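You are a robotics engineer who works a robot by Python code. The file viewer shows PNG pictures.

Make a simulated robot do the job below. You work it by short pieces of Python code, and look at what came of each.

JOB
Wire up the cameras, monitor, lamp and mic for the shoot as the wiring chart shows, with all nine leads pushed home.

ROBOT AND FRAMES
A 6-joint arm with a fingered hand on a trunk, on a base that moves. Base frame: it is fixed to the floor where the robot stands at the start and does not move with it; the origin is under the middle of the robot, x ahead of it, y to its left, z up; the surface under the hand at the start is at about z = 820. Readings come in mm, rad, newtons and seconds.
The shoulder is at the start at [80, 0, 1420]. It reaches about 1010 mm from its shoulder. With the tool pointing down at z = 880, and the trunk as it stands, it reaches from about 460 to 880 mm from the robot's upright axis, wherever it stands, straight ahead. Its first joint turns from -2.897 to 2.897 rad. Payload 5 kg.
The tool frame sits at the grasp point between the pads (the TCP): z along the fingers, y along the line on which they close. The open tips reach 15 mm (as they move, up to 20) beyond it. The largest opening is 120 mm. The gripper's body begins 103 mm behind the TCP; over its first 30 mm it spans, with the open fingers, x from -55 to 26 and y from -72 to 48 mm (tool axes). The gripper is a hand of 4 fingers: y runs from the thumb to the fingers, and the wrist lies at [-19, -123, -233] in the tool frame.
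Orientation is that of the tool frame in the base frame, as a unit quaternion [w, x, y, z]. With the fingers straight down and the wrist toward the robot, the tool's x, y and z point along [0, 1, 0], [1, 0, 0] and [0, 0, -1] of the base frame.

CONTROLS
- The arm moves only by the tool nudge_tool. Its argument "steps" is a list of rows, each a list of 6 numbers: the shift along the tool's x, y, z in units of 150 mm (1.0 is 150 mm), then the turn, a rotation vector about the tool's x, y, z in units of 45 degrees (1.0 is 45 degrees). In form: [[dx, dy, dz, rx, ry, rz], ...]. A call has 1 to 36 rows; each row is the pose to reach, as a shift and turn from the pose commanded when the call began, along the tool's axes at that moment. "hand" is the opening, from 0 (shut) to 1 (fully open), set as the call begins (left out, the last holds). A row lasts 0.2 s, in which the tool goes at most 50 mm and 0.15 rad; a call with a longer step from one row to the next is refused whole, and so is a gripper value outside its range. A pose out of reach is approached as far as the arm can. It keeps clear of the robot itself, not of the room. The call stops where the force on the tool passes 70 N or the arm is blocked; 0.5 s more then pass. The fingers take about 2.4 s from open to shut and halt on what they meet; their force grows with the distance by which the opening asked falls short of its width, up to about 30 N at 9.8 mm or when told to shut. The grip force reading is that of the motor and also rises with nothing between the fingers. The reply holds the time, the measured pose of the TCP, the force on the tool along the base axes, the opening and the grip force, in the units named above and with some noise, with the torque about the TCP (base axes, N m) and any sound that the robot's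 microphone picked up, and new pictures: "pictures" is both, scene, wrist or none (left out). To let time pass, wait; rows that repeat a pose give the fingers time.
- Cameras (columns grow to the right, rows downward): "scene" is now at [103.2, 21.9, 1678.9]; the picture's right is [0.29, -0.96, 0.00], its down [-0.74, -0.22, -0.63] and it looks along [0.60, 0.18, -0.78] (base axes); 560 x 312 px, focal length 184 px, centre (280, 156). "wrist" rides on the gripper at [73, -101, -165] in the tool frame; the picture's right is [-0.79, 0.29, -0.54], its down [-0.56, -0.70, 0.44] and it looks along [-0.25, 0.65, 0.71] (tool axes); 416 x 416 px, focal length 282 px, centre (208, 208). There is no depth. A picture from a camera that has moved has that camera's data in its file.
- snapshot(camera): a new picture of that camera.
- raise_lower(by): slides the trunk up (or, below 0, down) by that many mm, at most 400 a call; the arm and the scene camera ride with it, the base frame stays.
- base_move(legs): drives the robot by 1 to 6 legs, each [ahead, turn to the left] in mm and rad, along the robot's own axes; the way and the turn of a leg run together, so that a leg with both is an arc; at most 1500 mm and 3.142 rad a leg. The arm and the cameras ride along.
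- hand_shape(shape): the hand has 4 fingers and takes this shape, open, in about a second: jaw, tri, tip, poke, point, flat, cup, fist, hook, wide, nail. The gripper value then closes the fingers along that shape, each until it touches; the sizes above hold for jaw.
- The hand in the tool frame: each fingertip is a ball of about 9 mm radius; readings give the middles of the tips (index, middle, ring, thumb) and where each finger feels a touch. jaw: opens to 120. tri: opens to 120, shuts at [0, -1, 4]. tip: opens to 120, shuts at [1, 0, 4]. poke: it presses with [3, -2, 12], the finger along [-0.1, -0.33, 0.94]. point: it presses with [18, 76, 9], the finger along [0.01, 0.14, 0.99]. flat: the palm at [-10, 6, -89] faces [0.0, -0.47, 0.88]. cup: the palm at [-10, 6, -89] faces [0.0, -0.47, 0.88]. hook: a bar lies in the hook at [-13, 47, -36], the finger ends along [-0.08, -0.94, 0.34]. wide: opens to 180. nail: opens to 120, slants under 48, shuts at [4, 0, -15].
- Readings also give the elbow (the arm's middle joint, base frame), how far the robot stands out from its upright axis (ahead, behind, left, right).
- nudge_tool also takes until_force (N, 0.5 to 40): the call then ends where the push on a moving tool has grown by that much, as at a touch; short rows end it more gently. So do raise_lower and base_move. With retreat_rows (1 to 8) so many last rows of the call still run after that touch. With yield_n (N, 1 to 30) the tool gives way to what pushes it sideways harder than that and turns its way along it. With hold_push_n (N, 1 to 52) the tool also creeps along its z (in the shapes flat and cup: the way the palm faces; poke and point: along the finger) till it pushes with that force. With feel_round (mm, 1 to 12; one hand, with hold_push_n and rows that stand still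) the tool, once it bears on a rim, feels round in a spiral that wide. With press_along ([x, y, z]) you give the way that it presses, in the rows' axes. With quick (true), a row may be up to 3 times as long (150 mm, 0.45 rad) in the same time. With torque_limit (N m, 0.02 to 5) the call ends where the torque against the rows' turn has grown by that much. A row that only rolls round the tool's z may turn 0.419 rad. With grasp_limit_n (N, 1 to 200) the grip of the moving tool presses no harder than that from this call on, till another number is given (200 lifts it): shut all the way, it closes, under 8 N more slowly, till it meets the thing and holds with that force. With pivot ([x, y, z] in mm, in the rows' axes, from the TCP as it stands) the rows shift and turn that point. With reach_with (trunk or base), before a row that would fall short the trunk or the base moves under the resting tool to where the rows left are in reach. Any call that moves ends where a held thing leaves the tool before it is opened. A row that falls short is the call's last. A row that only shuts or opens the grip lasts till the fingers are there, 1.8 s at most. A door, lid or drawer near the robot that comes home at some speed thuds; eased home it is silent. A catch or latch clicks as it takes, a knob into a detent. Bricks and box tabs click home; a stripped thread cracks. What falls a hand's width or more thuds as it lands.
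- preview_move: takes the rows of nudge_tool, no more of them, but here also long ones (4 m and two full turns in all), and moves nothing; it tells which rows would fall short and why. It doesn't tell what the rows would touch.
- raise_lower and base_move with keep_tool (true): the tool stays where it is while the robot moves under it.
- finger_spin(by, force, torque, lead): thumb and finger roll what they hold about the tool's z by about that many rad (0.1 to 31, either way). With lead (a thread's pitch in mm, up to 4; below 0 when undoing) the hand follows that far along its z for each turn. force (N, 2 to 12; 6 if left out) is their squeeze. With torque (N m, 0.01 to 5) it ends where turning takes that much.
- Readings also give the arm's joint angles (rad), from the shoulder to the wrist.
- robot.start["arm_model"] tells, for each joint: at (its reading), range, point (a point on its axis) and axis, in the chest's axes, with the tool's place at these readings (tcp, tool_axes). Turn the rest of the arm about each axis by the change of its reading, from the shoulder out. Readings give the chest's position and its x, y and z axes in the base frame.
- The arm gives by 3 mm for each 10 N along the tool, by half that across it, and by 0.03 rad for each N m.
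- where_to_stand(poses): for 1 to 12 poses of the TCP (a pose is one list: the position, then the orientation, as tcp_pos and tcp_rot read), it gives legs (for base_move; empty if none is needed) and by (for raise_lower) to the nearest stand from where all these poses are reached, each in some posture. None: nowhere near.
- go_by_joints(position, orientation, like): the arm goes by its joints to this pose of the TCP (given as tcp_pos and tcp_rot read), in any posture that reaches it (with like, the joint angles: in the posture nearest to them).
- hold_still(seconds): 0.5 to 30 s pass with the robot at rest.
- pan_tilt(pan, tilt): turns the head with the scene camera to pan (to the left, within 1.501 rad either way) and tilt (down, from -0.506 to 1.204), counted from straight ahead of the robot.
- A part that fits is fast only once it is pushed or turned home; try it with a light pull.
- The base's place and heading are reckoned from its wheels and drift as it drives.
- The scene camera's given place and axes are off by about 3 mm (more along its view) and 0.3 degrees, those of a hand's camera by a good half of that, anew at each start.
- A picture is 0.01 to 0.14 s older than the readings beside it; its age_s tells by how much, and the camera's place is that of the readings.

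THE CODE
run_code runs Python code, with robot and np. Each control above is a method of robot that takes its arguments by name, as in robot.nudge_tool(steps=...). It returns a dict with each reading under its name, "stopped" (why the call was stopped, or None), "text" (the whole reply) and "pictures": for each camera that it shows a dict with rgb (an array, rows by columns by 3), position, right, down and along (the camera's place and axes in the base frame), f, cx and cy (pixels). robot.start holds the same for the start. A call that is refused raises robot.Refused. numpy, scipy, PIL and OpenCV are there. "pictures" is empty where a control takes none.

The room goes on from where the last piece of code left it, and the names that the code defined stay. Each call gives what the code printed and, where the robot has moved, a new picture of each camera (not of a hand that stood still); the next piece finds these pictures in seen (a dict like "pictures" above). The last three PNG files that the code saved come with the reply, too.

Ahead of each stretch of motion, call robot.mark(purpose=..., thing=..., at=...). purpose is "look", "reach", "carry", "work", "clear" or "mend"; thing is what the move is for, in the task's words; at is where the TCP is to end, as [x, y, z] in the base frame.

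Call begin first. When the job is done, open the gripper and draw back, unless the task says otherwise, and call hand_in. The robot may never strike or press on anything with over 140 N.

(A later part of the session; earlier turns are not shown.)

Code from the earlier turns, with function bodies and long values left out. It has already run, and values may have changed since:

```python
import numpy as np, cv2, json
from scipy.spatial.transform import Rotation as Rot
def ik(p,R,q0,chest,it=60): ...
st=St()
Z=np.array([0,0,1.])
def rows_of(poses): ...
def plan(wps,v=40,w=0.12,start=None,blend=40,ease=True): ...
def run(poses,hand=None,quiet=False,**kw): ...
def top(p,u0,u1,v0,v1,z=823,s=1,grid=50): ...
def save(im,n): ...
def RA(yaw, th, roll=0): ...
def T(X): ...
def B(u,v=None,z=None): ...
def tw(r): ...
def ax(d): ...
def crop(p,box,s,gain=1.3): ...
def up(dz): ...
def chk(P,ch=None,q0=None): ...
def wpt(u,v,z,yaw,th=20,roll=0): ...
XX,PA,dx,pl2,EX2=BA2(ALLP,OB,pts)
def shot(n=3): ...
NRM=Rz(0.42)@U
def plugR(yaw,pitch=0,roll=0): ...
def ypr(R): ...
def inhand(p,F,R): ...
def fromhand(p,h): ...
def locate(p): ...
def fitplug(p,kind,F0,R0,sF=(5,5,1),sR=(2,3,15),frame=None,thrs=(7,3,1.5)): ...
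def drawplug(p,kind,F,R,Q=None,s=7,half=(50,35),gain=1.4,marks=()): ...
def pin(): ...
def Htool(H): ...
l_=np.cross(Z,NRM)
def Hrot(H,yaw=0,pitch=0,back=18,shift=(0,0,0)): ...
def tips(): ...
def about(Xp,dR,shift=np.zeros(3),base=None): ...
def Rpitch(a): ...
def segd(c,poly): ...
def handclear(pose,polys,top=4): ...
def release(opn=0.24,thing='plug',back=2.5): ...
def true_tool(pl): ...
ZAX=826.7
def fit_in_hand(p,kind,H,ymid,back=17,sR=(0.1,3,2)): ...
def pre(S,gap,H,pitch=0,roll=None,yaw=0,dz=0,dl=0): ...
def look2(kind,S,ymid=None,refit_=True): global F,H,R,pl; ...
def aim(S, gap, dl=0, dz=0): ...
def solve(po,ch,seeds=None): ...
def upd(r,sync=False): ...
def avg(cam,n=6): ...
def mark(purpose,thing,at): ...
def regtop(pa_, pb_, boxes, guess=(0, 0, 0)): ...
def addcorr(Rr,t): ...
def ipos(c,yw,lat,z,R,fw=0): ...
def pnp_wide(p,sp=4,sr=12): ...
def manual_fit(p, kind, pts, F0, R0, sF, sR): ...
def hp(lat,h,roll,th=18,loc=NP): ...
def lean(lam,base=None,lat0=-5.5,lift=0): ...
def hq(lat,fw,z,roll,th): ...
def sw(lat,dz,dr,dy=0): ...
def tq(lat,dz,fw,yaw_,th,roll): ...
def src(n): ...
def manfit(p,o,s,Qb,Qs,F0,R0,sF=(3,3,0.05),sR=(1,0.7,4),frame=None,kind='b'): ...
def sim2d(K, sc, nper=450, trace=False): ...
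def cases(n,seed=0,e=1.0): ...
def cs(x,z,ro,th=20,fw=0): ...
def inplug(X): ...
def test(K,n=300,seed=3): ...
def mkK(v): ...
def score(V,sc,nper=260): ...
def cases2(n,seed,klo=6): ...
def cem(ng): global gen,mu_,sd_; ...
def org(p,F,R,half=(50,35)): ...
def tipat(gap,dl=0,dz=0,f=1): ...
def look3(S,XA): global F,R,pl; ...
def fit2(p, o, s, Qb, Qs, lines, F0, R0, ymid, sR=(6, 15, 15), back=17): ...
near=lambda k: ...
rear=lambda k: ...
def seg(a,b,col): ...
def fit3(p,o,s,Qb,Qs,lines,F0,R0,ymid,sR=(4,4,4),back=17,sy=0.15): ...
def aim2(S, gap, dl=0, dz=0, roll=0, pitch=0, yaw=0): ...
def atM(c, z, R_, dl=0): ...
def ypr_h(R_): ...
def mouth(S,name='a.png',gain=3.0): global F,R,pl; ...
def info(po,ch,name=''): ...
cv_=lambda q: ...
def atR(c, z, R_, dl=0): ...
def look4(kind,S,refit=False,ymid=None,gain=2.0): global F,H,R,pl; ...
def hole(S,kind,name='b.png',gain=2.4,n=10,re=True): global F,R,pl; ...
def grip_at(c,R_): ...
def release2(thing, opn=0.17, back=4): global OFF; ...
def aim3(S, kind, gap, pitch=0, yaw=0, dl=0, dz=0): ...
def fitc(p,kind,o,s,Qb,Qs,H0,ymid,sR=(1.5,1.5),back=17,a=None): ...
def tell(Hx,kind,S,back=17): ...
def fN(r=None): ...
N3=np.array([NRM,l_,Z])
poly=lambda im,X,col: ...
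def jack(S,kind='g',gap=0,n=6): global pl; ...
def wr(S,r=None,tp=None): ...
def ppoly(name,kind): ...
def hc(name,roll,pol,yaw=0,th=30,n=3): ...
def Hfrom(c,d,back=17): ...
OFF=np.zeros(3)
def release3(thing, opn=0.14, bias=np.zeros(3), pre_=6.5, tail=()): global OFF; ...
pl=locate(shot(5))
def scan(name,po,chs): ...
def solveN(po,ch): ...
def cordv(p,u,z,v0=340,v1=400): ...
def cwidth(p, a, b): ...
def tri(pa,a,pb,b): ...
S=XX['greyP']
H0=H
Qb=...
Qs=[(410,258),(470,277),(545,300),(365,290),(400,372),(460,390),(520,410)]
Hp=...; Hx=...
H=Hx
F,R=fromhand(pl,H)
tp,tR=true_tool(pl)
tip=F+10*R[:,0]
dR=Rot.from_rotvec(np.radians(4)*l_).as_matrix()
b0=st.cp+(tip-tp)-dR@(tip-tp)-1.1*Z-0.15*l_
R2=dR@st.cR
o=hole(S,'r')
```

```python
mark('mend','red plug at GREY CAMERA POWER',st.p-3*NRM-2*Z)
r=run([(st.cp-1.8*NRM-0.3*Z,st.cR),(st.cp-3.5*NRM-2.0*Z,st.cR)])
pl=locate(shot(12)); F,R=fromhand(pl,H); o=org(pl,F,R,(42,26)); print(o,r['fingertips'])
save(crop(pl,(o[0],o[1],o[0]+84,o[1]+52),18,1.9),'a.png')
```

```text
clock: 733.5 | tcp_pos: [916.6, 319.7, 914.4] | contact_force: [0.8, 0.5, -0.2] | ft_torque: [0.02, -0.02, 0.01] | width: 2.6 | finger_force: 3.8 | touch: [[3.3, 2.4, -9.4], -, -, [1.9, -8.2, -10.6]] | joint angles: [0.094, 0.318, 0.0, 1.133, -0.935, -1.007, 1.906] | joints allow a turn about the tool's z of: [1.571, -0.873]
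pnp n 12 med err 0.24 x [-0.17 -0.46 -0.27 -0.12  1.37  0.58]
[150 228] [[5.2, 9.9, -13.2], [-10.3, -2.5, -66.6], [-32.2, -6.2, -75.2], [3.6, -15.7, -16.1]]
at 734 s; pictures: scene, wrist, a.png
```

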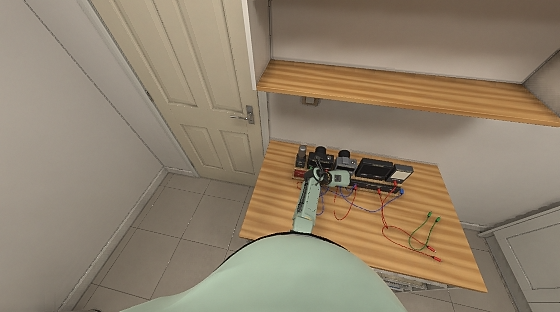

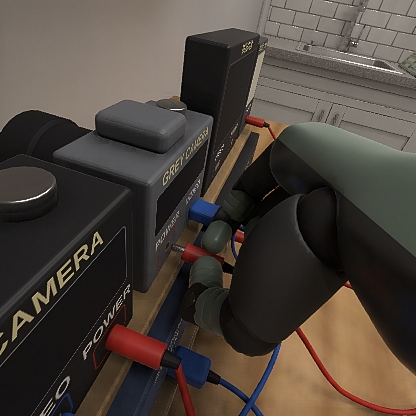

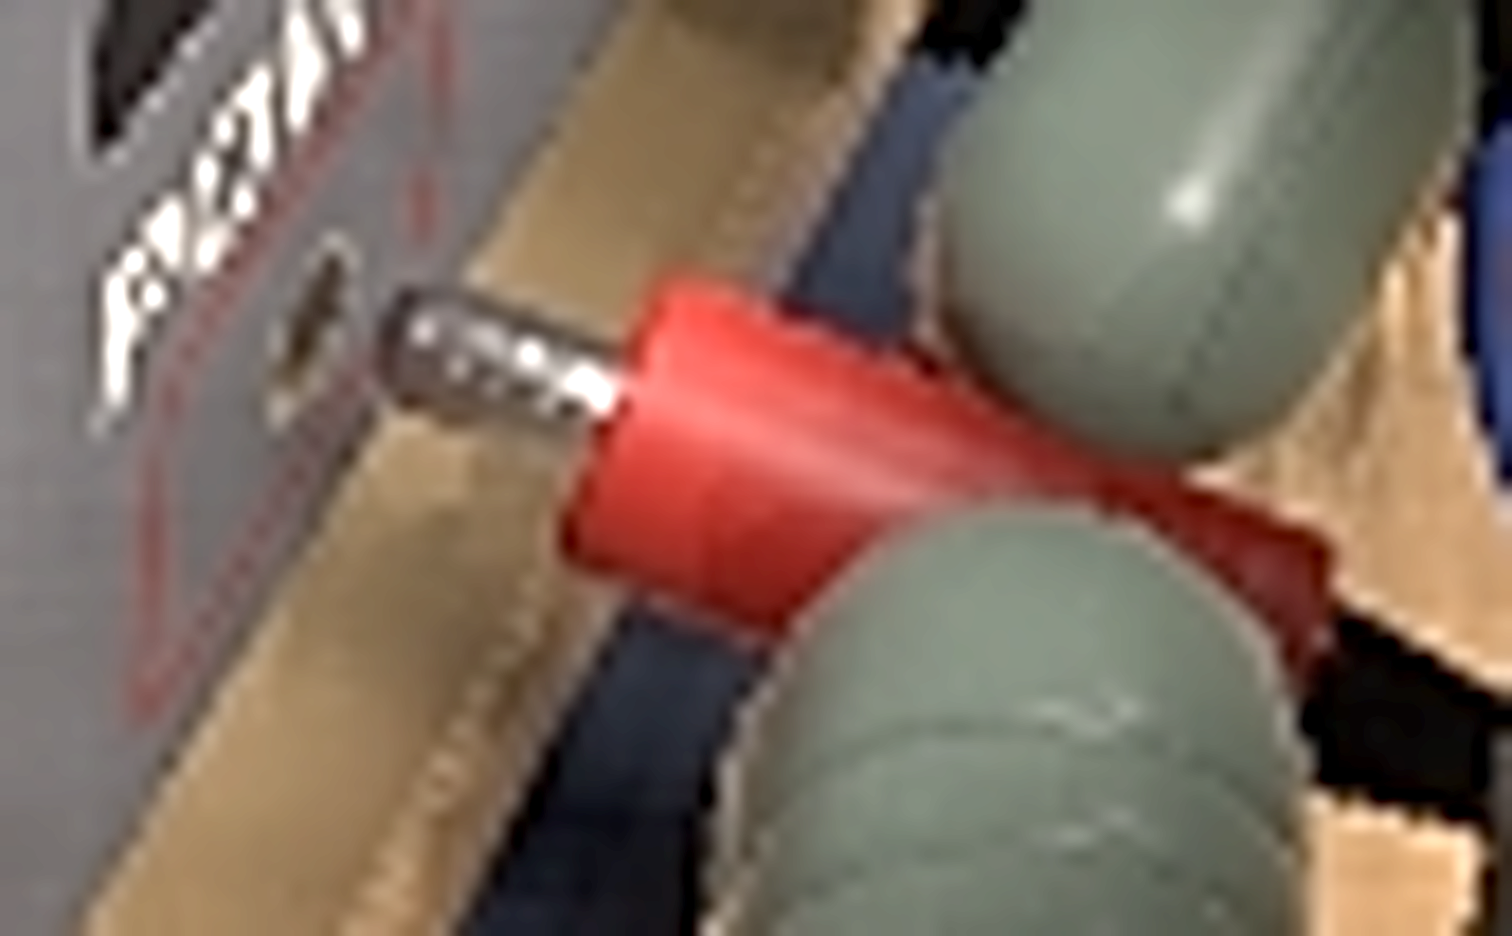

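```python
Qb=[(690,270),(770,297),(860,340),(980,390),(1190,480),(1260,512),(1320,545),(1335,590),(1310,670),(565,562),(620,590),(700,622),(770,648),(650,300),(620,370),(590,440),(562,510)]
Qs=[(420,285),(480,297),(550,325),(610,345),(378,340),(385,310),(385,385),(420,412),(490,430),(550,445)]
Hs={}
for yw in (0,-1.5,-3.5):
    Hx=fitc(pl,'r',o,18,Qb,Qs,Hrot(H0,yw,12,back=19,shift=(-1,0,0)),-1.75,sR=(12,0.2),back=17.5); tell(Hx,'r',S,17.5); Hs[yw]=Hx
F,R=fromhand(pl,Hs[-1.5]); save(drawplug(pl,'r',F,R,None,marks=[S],half=(42,26),gain=1.9,s=14),'a.png')
```

```text
res [ 0.1  0.4  0.1  0.1  0.  -0.1 -0.5  0.1 -0.1 -0.3 -0.1 -0.1 -0.3  0.2
  0.1  0.1  0.1 -0.5 -0.2 -0.1  0.2 -0.4 -0.1  0.2  0.8  0.2 -0.3] x [ 0.92  0.07 -0.9  -3.2   0.02  0.01 -0.83]
[  6.57  11.9  -12.22] tip to go [ 3.2  -1.81 -4.  ] a -0.051 [ 2.03 -1.71 -9.66] [ 0.96 -0.03  0.27]
res [ 0.   0.3  0.   0.  -0.1 -0.3 -0.7  0.2  0.2 -0.4 -0.2 -0.2 -0.4  0.2
  0.3  0.3  0.3 -0.4 -0.1 -0.   0.2 -0.4 -0.2  0.1  0.8  0.2 -0.3] x [ 1.1  -0.08 -1.68 -0.36 -0.05  0.11 -0.82]
[  4.42   9.45 -12.03] tip to go [ 2.87 -0.83 -2.9 ] a 0.005 [ 2.07 -1.71 -9.7 ] [ 0.95 -0.    0.32]
res [ 0.1  0.4  0.1  0.1 -0.1 -0.2 -0.6  0.2  0.4 -0.4 -0.1 -0.2 -0.4  0.2
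  0.1  0.1  0.2 -0.3 -0.3 -0.2  0.1 -0.1  0.1  0.3  0.7  0.1 -0.4] x [ 1.05 -0.21 -2.66  2.53 -0.    0.12 -0.66]
[  1.9    7.02 -11.84] tip to go [ 2.82  0.38 -1.63] a 0.065 [ 1.87 -1.72 -9.68] [0.93 0.03 0.36]
at 734 s; pictures: a.png
```

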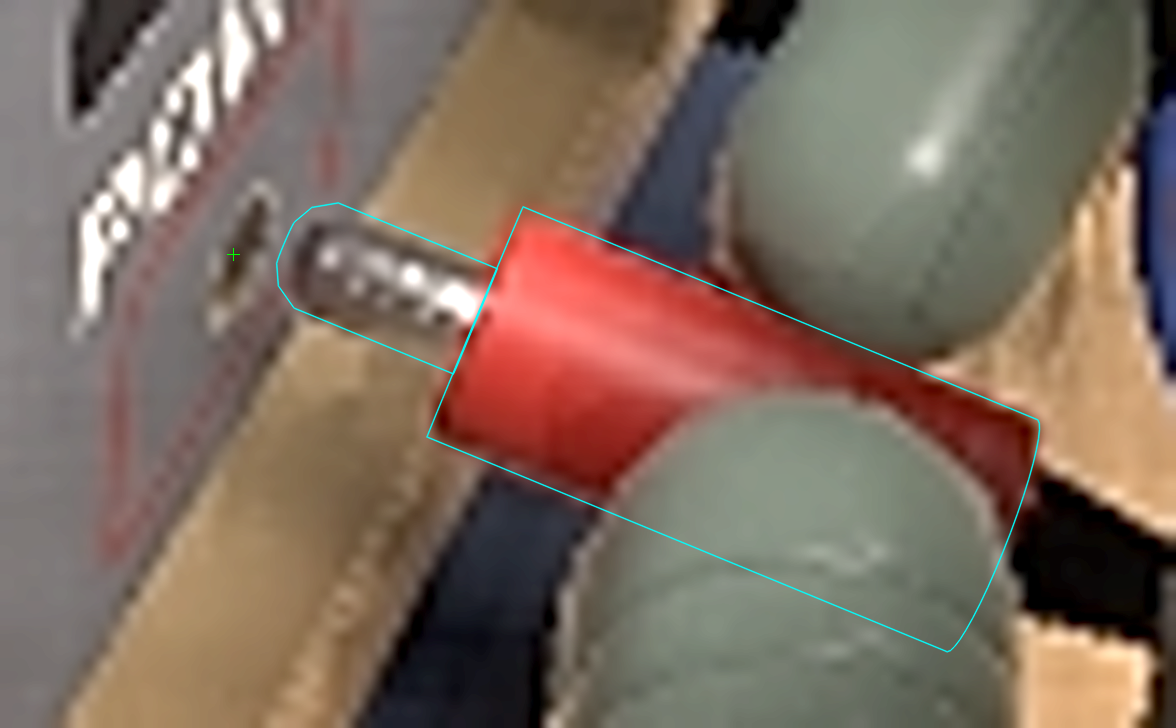

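```python
H=fitc(pl,'r',o,18,Qb,Qs,Hrot(H0,-2.6,10,back=19,shift=(-1,0,0)),-1.75,sR=(12,0.2),back=17.5); tell(H,'r',S,17.5)
b0=st.cp-2.6*Z-0.1*l_
mark('work','push the red plug into GREY CAMERA POWER',b0+13*NRM)
r=run([(b0+0.3*NRM+0.6*Z,st.cR),(b0+1.6*NRM,st.cR)])
o=hole(S,'r')
```

```text
res [ 0.1  0.4  0.1  0.1 -0.1 -0.2 -0.7  0.2  0.3 -0.4 -0.1 -0.2 -0.4  0.2
  0.2  0.2  0.2 -0.4 -0.2 -0.1  0.1 -0.3 -0.   0.2  0.7  0.1 -0.4] x [ 0.98 -0.01 -1.58 -0.72 -0.02  0.11 -0.73]
[  3.02   8.07 -11.96] tip to go [ 2.83 -0.17 -2.19] a 0.039 [ 1.95 -1.72 -9.7 ] [0.94 0.01 0.34]
clock: 734.2 | tcp_pos: [918.6, 320.3, 911.3] | contact_force: [-0.2, -0.7, -1.1] | ft_torque: [0.0, -0.01, 0.03] | width: 2.6 | finger_force: 4.2 | touch: [[2.1, 2.7, -9.5], -, -, [2.2, -8.0, -11.1]] | joint angles: [0.094, 0.326, 0.0, 1.114, -0.942, -1.0, 1.918] | joints allow a turn about the tool's z of: [1.571, -0.873]
pnp n 13 med err 0.19 x [-1.03 -0.44 -0.06 -0.05  2.17 -0.68]
[  3.06   7.99 -11.98] tip to go: along 1.3 left -0.8 up 0.3
at 734 s; pictures: scene, wrist, b.png
```

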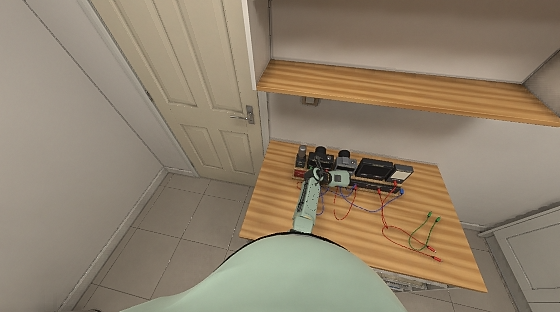

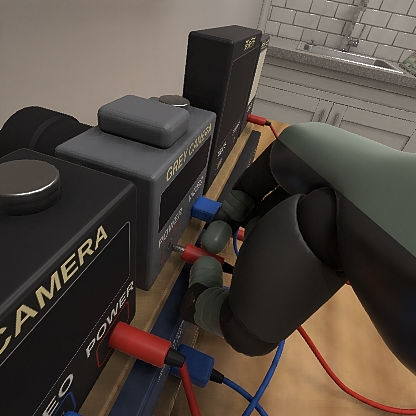

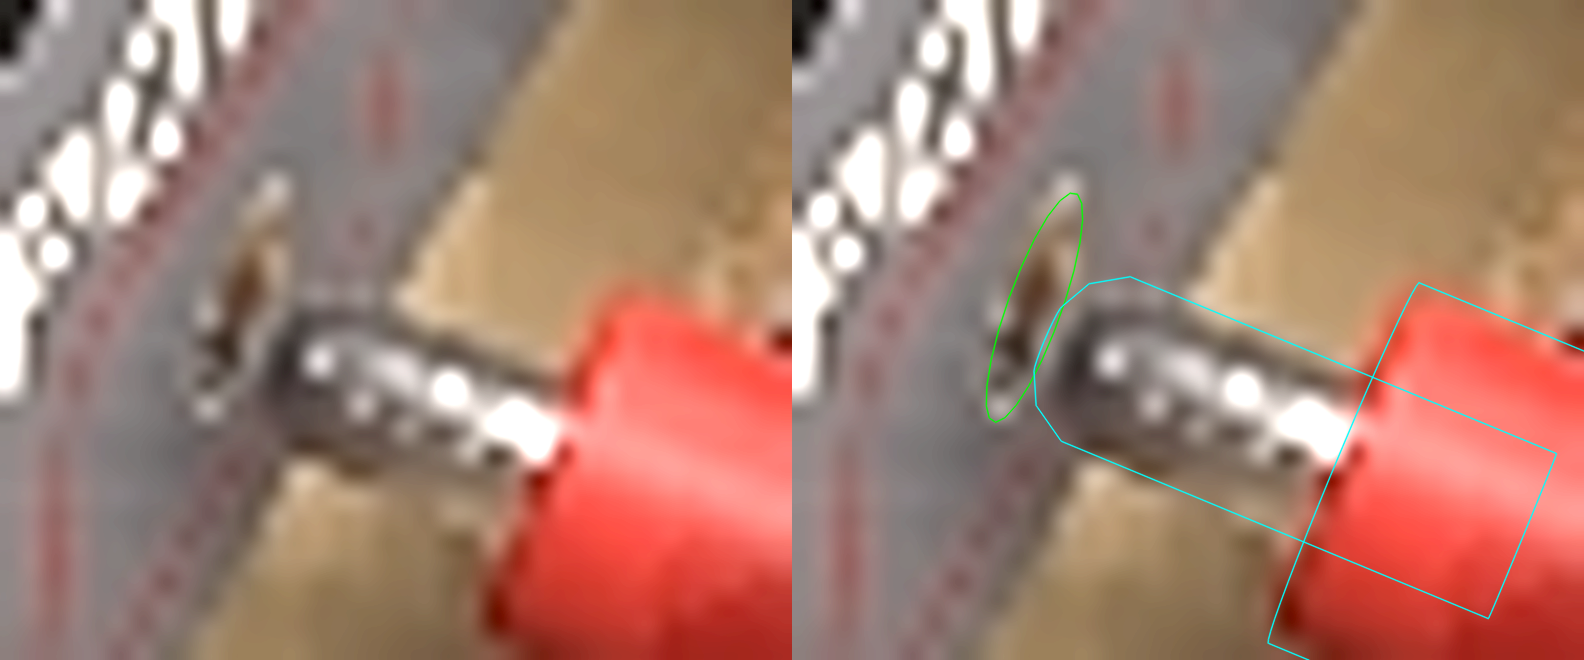

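```python
b0=st.cp-1.25*l_+0.65*Z
r=run([(b0+d*NRM+0.12*max(0,d-2.5)*Z,st.cR) for d in (0,0.8,1.8,2.8,3.9,5,6)],until_force=2.5); print(fN())
o=hole(S,'r'); save(drawplug(pl,'r',F,R,None,marks=[S],half=(42,26),gain=1.9,s=12),'a.png')
```

```text
STOPPED stopped in row 7: the force on the tool changed by as much as was asked; the commanded pose now lies on the row's line, as far along as the tool got
clock: 736.3 | tcp_pos: [922.3, 318.6, 913.0] | contact_force: [-0.8, 0.0, -0.3] | ft_torque: [0.0, -0.01, -0.01] | width: 2.7 | finger_force: 6.9 | touch: [[1.5, 2.5, -8.1], -, -, [2.8, -7.6, -10.1]] | joint angles: [0.094, 0.337, 0.0, 1.1, -0.944, -0.997, 1.92] | joints allow a turn about the tool's z of: [1.571, -0.873] | stopped in row 7: the force on the tool changed by as much as was asked; the commanded pose now lies on the row's line, as far along as the tool got
[-0.8 -0.1 -0.3]
pnp n 10 med err 0.08 x [-0.07 -1.05 -0.26 -0.04  0.91  0.13]
[  3.03   8.18 -11.9 ] tip to go: along -3.1 left 0.6 up -0.1
at 736 s; pictures: scene, wrist, b.png, a.png
```

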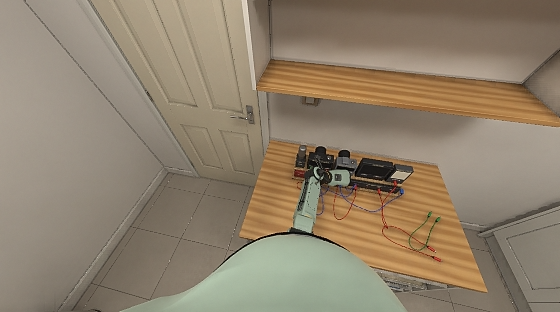

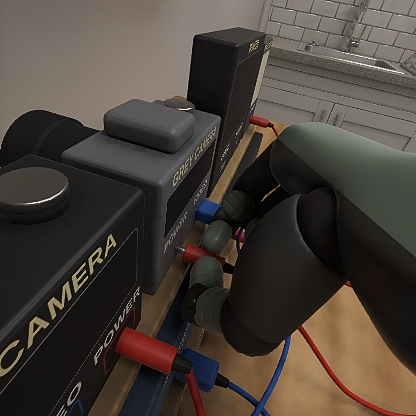

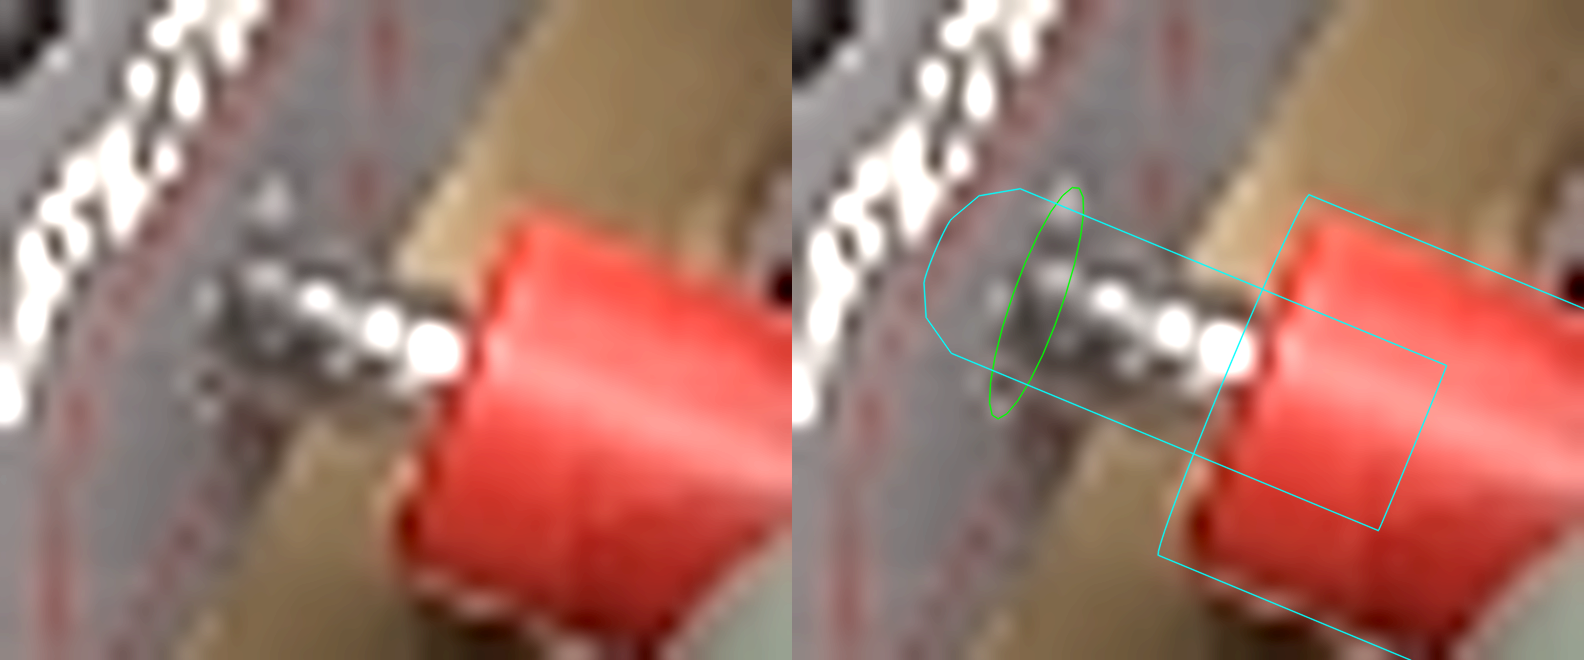

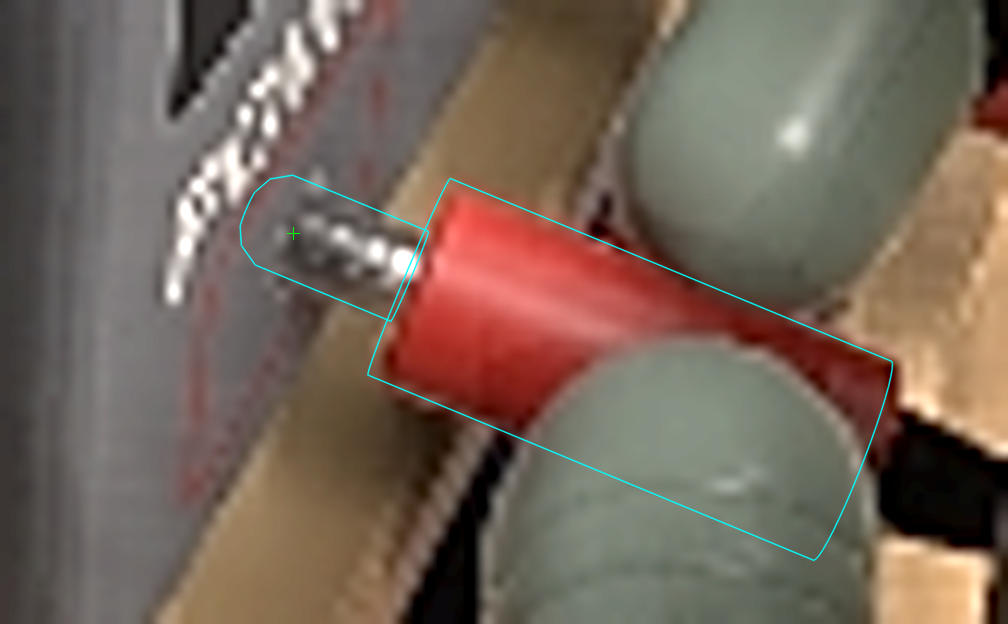

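```python
b0=st.cp.copy(); bias=2.2*l_+5.0*Z
r=run([(b0+0.3*bias+0.8*NRM,st.cR),(b0+0.6*bias+1.8*NRM,st.cR)],quiet=True); print(fN(),r['touch']); b0=b0+1.8*NRM
r=run([(b0+a*bias,st.cR) for a in (0.72,0.82,0.9,0.96,1,1,1,1,1,1)],hand=0,grasp_limit_n=200,hold_push_n=18,press_along=ax(NRM)); print(r['fingertips'],fN())
jack(S,'r'); print(wr(S))
```

```text
[-3.4 -0.1 -0.5] [[2.3, 2.2, -8.2], None, None, [2.5, -7.8, -9.3]]
clock: 739.3 | tcp_pos: [933.5, 318.7, 916.2] | contact_force: [-15.8, 2.7, -1.4] | mean force: [-13.27, 1.96, -1.58] | ft_torque: [-0.03, -0.15, 0.03] | width: 1.2 | finger_force: 30.6 | touch: [[2.6, 3.5, -7.8], -, -, [2.9, -7.2, -7.3]] | joint angles: [0.089, 0.375, 0.0, 1.049, -0.948, -1.005, 1.93] | joints allow a turn about the tool's z of: [1.396, -0.873] | heard: snap
[[4.9, 8.5, -14.1], [-10.7, -3.1, -68.4], [-33.7, -5.0, -77.9], [0.9, -14.1, -16.4]] [-16.    1.1  -1.4]
pnp n 8 med err 0.58 x [-0.33 -4.67 -8.39  0.64  1.35 -1.79]
touch [[-11.4, -9.9, -8.7], None, None, [-11.1, 0.5, -11.2]] BM [-14.4  -2.8  -3.1]
(array([-16. ,   1.1,  -1.4]), array([  15.,  107., -114.]))
at 739 s; pictures: scene, wrist, a.png
```

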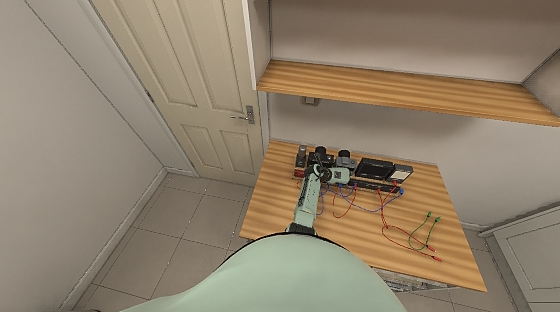

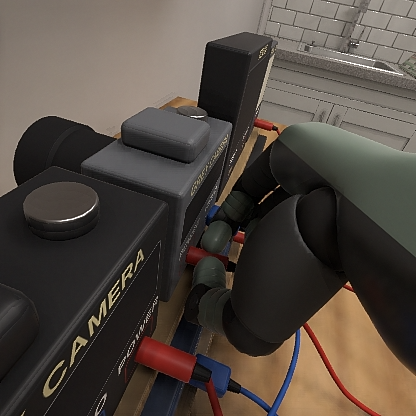

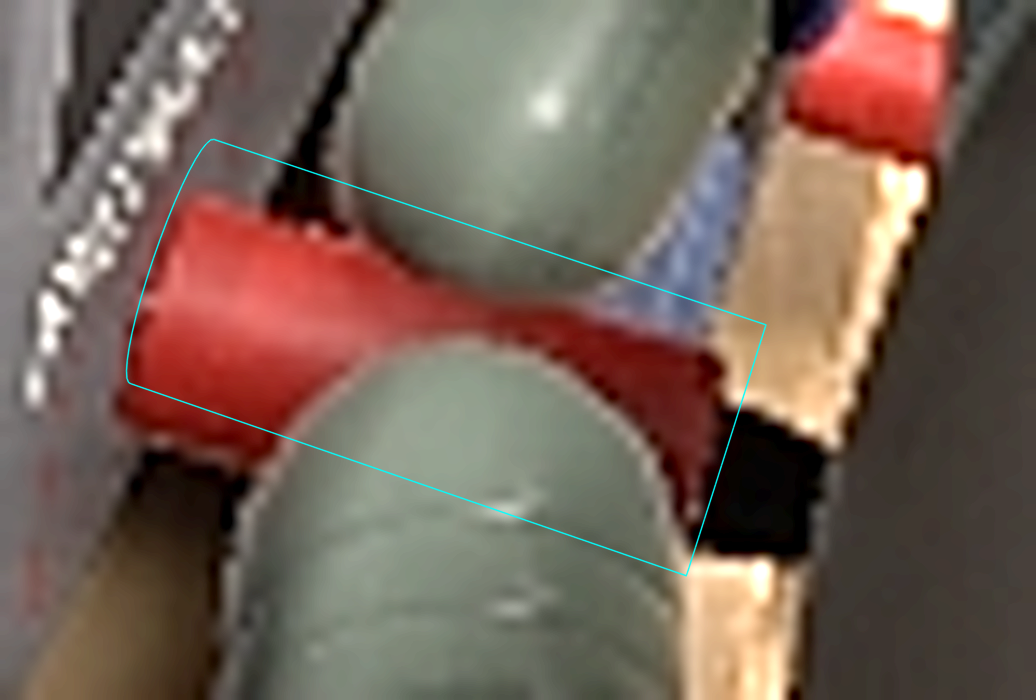

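```python
def release3(thing,opn=0.14,bias=np.zeros(3),pre_=6.5,tail=()):
    # take the push off, open, and draw back and up off the seated plug
    global OFF
    b0=st.cp-bias-pre_*NRM; W=[(b0+0.5*bias+0.5*pre_*NRM,st.cR),(b0,st.cR),(b0-2*NRM,st.cR),(b0-4*NRM+3*Z,st.cR),(b0-9*NRM+10*Z,st.cR),(b0-17*NRM+19*Z,st.cR)]+[(b0+d,st.cR) for d in tail]
    mark('clear',thing,W[-1][0]+pre_*NRM)
    r=run(W,hand=opn,quiet=True)
    tp,tR=true_tool(shot(1)); d=st.cp-(tp+st.p)/2; st.cp=(tp+st.p)/2; OFF=np.zeros(3); print('resync',d.round(1),'force',r['contact_force'],r.get('touch'))
release3('red plug in GREY CAMERA POWER',tail=[-30*NRM+30*Z,-44*NRM+38*Z])
SC=avg('scene',8); save(top(SC,560,1000,350,750,s=2.5),'c.png')
pl=locate(shot(5)); save(crop(pl,(0,0,416,416),2.4,1.6),'a.png'); print(pin())
```

```text
resync [-7.4 -1.2  0.1] force [0.3, -0.1, -1.0] None
pnp n 13 med err 0.28 x [-1.47 -0.44  0.52 -1.19  0.42 -1.89]
[853.06 423.16 970.02]
at 742 s; pictures: scene, wrist, c.png, a.png
```

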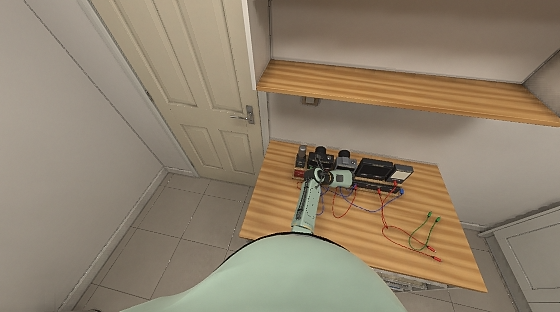

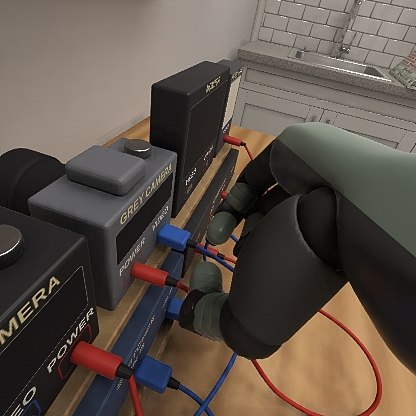

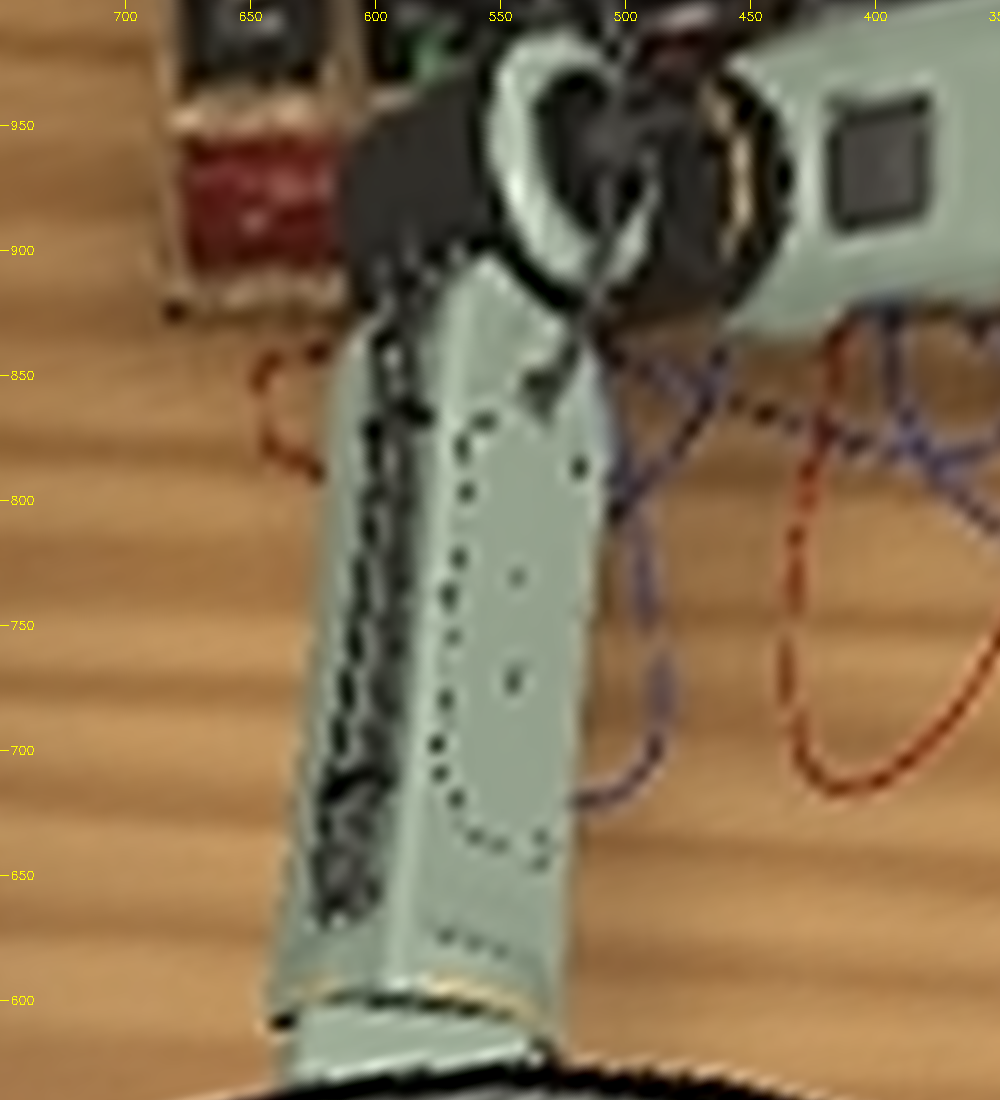

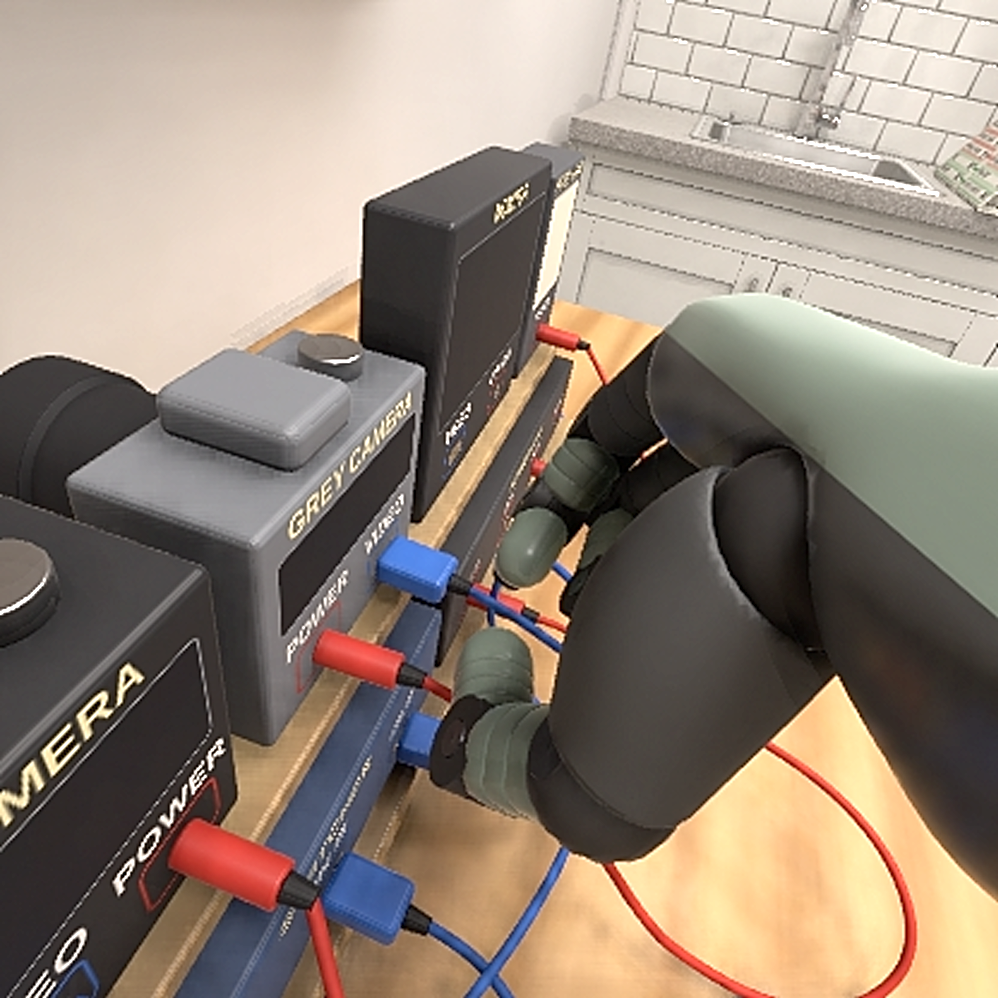

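```python
ch=up(1510-st.chest[0][2]); dz=1510-st.chest[0][2]; print(dz)
start=(st.cp+dz*Z,st.cR)
W=[wpt(790,455,955,55,27,-4),wpt(725,520,920,125,26,0),wpt(672,580,872,190,25,3),wpt(668,589,852,241,24,4)]
P=plan(W,v=42,w=0.14,blend=30,start=start); q0=ik(start[0],start[1],st.q,ch)[0]
qs=chk(P,ch,q0); print(np.round(qs[::3][:,[0,1,3,4,5,6]],2))
qs2=chk([wpt(672,588,830,243,25,4)],ch,qs[-1])
```

```text
-23.59999999999991
n 32 worst 0.0 qend [-0.01, 0.55, 0.0, 0.73, -0.01, -1.97, -2.47] maxstep 0.26
clear [('ring', 'table', 26, 31), ('ringp', 'table', 28, 31), ('dip', 'table', 29, 31), ('thk', 'table', 32, 31)]
[[ 0.12  0.19  1.44 -0.81 -1.07  1.67]
 [ 0.28  0.06  1.65 -0.32 -0.86  1.01]
 [ 0.47  0.05  1.71  0.28 -0.95  0.27]
 [ 0.57  0.11  1.62  0.62 -1.17 -0.25]
 [ 0.6   0.21  1.46  0.76 -1.42 -0.62]
 [ 0.56  0.32  1.28  0.77 -1.64 -0.93]
 [ 0.48  0.42  1.09  0.7  -1.79 -1.24]
 [ 0.37  0.5   0.92  0.57 -1.88 -1.54]
 [ 0.23  0.54  0.8   0.4  -1.94 -1.83]
 [ 0.12  0.59  0.69  0.21 -1.95 -2.14]
 [-0.    0.56  0.72  0.01 -1.97 -2.43]]
n 1 worst 0.0 qend [-0.03, 0.64, 0.0, 0.48, -0.03, -1.82, -2.48] maxstep 0.25
clear [('ring', 'table', 3, 0), ('ringp', 'table', 5, 0), ('dip', 'table', 6, 0), ('thk', 'table', 10, 0)]
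at 742 s; pictures: none, as the robot has not moved
```

```python
mark('reach','red lead plug for BANK 9 V',W[-1][0])
r=robot.raise_lower(by=dz,keep_tool=True); upd(r); print(T(st.chest[0]),T(st.p),T(st.cp))
P=plan(W,v=42,w=0.14,blend=30); pv=robot.preview_move(steps=rows_of(P)); print(pv['text'].split('\n')[0][:300])
if pv['text'].startswith('every'):
    r=run(P,hand=0.18)
    pw=shot(6); save(crop(pw,(0,0,416,416),2.2,1.4),'a.png'); save(top(pw,620,760,520,660,z=825,s=6,grid=20),'b.png'); print(pin())
```

```text
[ 174.47  621.12 1512.7 ] [857.48 420.54 954.9 ] [856.66 420.6  954.08]
would fall short: row 24 (row 24: the arm would meet the robot's body; short by 8.0 mm and 4.276 rad; another posture of the arm reaches the last pose; with reach_with the robot looks for a place from which the rows are in reach)
at 742 s; pictures: scene, wrist
```

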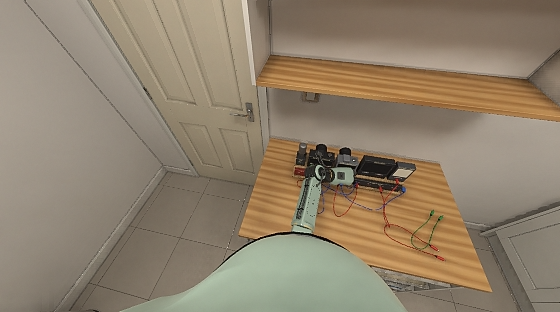

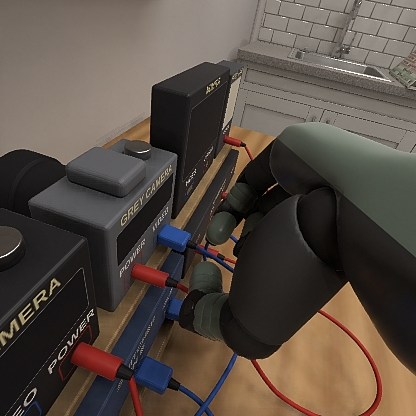

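```python
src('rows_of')
rows_of0=rows_of
def rows_of(P):
    rows=[list(x) for x in rows_of0(P)]; prev=np.zeros(3)
    for x in rows:
        v=np.array(x[3:])*np.pi/4; n=np.linalg.norm(v)
        if n>1e-6:
            w=v-2*np.pi*v/n
            if np.linalg.norm(w-prev)<np.linalg.norm(v-prev): v=w
        prev=v; x[3:]=[float(a) for a in v*4/np.pi]
    return rows
pv=robot.preview_move(steps=rows_of(P)); print(len(P),pv['text'].split('\n')[0][:300])
if pv['text'].startswith('every'):
    r=run(P,hand=0.18)
    pw=shot(6); save(crop(pw,(0,0,416,416),2.2,1.4),'a.png'); save(top(pw,620,760,520,660,z=825,s=6,grid=20),'b.png'); print(pin())
```

```text
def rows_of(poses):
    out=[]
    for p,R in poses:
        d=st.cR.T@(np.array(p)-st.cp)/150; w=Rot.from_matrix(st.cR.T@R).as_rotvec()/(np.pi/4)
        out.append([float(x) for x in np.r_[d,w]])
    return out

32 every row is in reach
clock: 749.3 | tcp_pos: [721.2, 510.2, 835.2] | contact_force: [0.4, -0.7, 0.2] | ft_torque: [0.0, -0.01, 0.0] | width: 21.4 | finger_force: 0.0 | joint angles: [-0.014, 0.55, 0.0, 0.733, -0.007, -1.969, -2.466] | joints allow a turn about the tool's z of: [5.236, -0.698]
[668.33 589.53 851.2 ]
at 749 s; pictures: scene, wrist, a.png, b.png
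```

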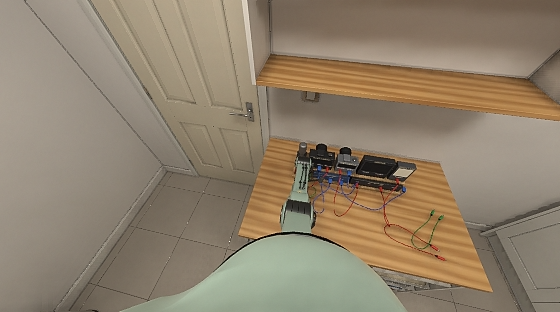

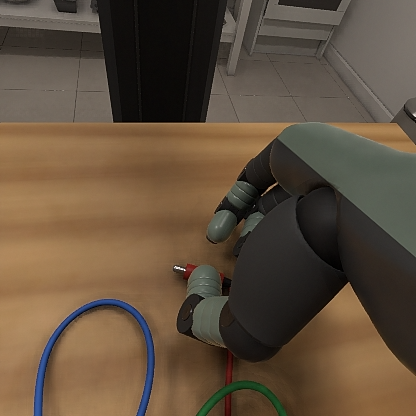

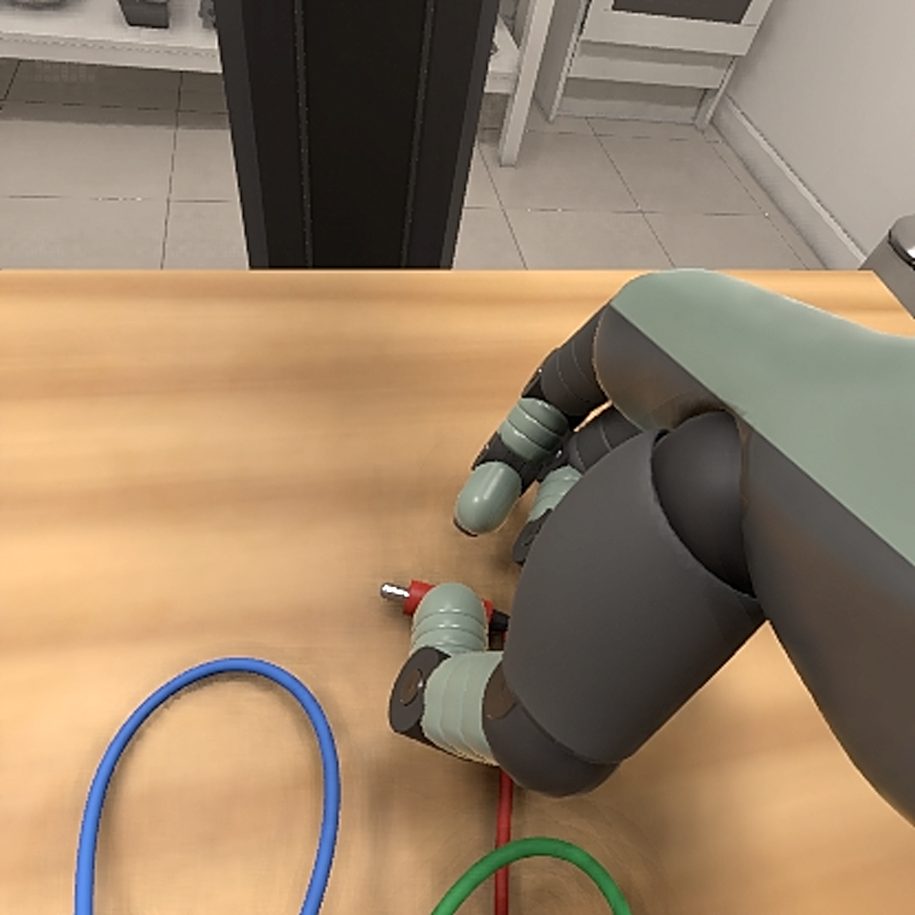

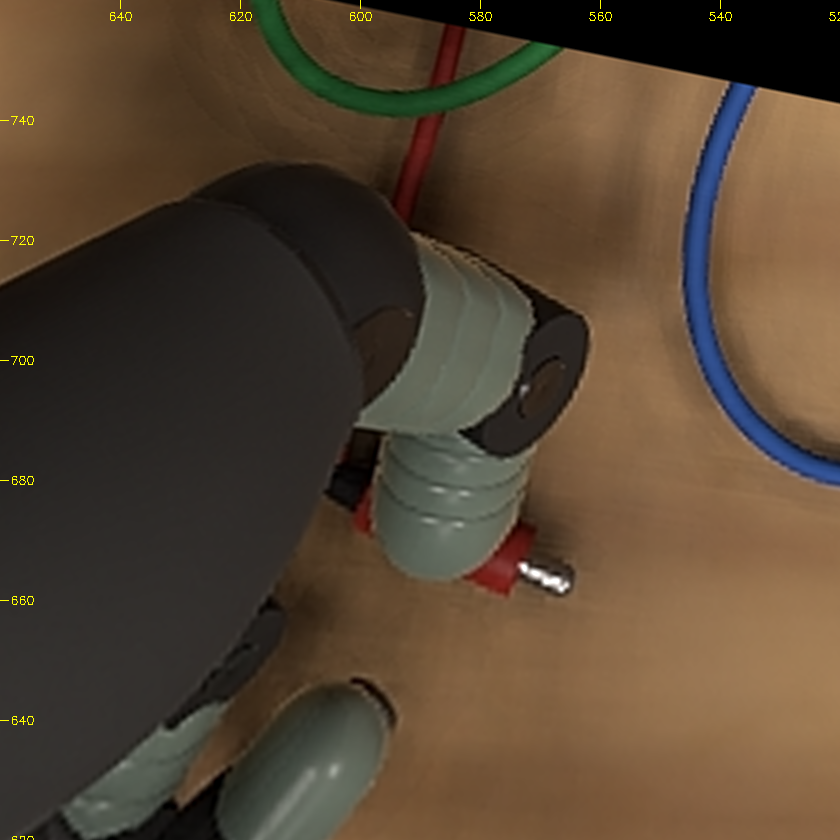

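```python
F,R,Q,e_=fitplug(pw,'r',B(668,573,ZAX),plugR(-116),sF=(3,3,0.05),sR=(0.1,0.5,5),frame=np.eye(3),thrs=(4,2,1.2)); print(T(F),ypr(R),e_,len(Q))
yaw=ypr(R)[0]; Rg=RA(yaw,25,3); c=F-17.3*R[:,0]; Ft,Rt0=F.copy(),R.copy()
rows=[atR(c,836,Rg,-0.8),atR(c,832,Rg,-0.8),atR(c,828.5,Rg,-0.8)]; chk(rows)
r=run(plan([atR(c,841,Rg,-0.8)],v=8,ease=False),quiet=True)
r=run(rows,until_force=3); print('down',pin().round(1),tw(r))
pw=shot(6); F,R,Q,e_=fitplug(pw,'r',Ft,Rt0,sF=(4,4,0.05),sR=(0.1,0.5,8),frame=np.eye(3),thrs=(5,3,1.5)); print(T(F),ypr(R),e_,len(Q))
save(drawplug(pw,'r',F,R,Q,half=(55,40),gain=1.4,s=9),'a.png'); H=inhand(pw,F,R); t=Htool(H); print(t[0]-17*t[1][:,0],t[1][:,0])
```

```text
[667.57 572.73 826.7 ] [-114.44   -0.29    0.  ] 0.6094761846516943 71
n 3 worst 0.0 qend [-0.04, 0.7, 0.0, 0.36, -0.05, -1.77, -2.51] maxstep 0.25
clear [('ring', 'table', 2, 2), ('ringp', 'table', 5, 2), ('dip', 'table', 6, 2), ('thk', 'table', 8, 2)]
STOPPED stopped in row 3: the force on the tool changed by as much as was asked; the commanded pose now lies on the row's line, as far along as the tool got
clock: 751.2 | tcp_pos: [725.7, 508.8, 816.4] | contact_force: [0.4, -0.4, 0.2] | ft_torque: [-0.01, -0.01, -0.04] | width: 21.6 | finger_force: 0.1 | joint angles: [-0.038, 0.654, 0.0, 0.461, -0.047, -1.824, -2.515] | joints allow a turn about the tool's z of: [4.887, 0.0] | stopped in row 3: the force on the tool changed by as much as was asked; the commanded pose now lies on the row's line, as far along as the tool got
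down [673.1 588.8 832.4] []
[668.6  572.67 826.69] [-115.55   -0.69   -0.  ] 0.5325892340000602 130
[  1.04  -2.11 -12.4 ] [0.9  0.02 0.43]
at 751 s; pictures: scene, wrist, a.png
```

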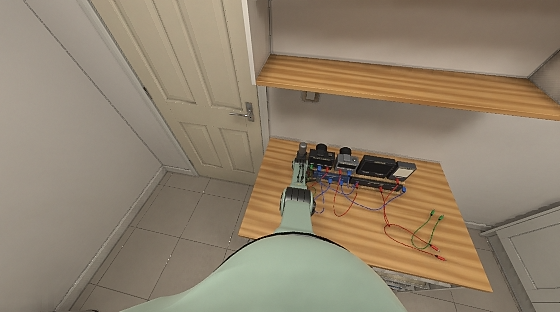

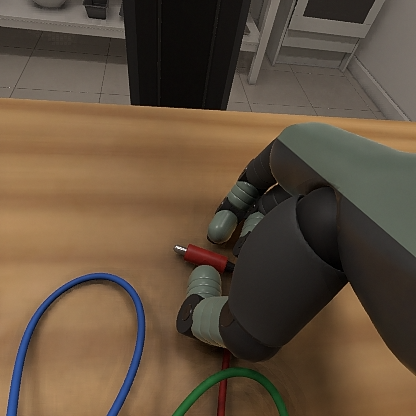

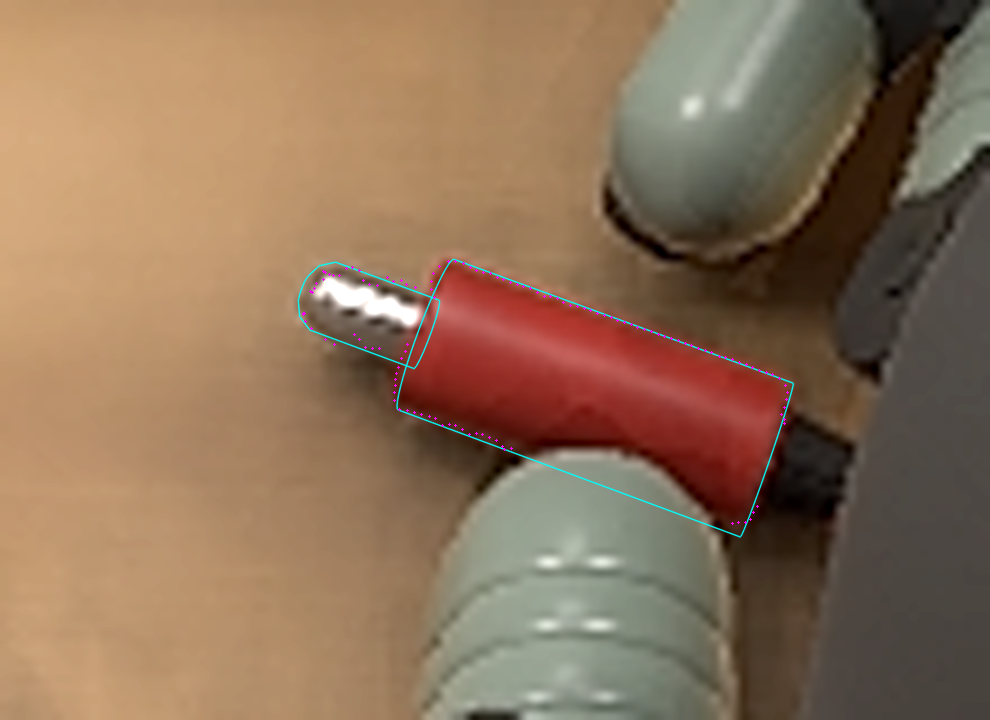

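```python
r=run([(st.cp,st.cR)]*4,hand=0,grasp_limit_n=5,hold_push_n=3,press_along=ax(-Z)); print(tw(r))
S=XX['9V']; mark('carry','red lead plug to BANK 9 V',pre(S,27,H,roll=0)[0])
r=run([(st.cp+z*Z,st.cR) for z in (3,9,16,21)],hand=0,grasp_limit_n=9); print(r['fingertips'],pin().round(1))
pw=shot(6); tch=[t for t in r['touch'] if t is not None]; ym=np.mean([t[1] for t in tch])+0.7; print(ym)
H,Q=fit_in_hand(pw,'r',H,ym,sR=(0.1,4,1)); F,R=fromhand(pw,H); print(ypr(R))
save(drawplug(pw,'r',F,R,Q,half=(55,40),gain=1.4,s=9),'a.png')
```

```text
clock: 753.6 | tcp_pos: [726.2, 508.8, 813.6] | contact_force: [0.1, -0.7, 2.9] | mean force: [0.34, -0.32, 3.08] | ft_torque: [0.03, -0.01, -0.03] | width: 5.3 | finger_force: 4.6 | touch: [[3.2, 3.6, -12.8], -, -, [2.3, -8.1, -14.2]] | joint angles: [-0.038, 0.668, 0.0, 0.431, -0.047, -1.806, -2.513] | joints allow a turn about the tool's z of: [4.887, 0.0]
[[670.0, 589.2, 826.3], None, None, [681.2, 585.7, 827.9]]
clock: 754.9 | tcp_pos: [726.6, 507.1, 836.3] | contact_force: [0.2, -1.2, -0.8] | ft_torque: [-0.02, 0.0, 0.02] | width: 3.8 | finger_force: 9.0 | touch: [[2.7, 2.6, -10.1], -, -, [1.7, -6.5, -12.1]] | joint angles: [-0.037, 0.59, 0.0, 0.649, -0.051, -1.948, -2.522] | joints allow a turn about the tool's z of: [5.236, -0.349]
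[[5.0, 9.6, -14.0], [-10.9, -1.8, -69.9], [-33.0, -5.2, -76.4], [3.1, -13.8, -15.7]] [674.2 587.1 852.3]
-1.25
depth by fingers 2.3
in tool [  0.9  -1.2 -12. ] [0.86 0.03 0.51] rms 0.54 131
[-115.55   -6.54   -0.03]
at 755 s; pictures: scene, wrist, a.png
```

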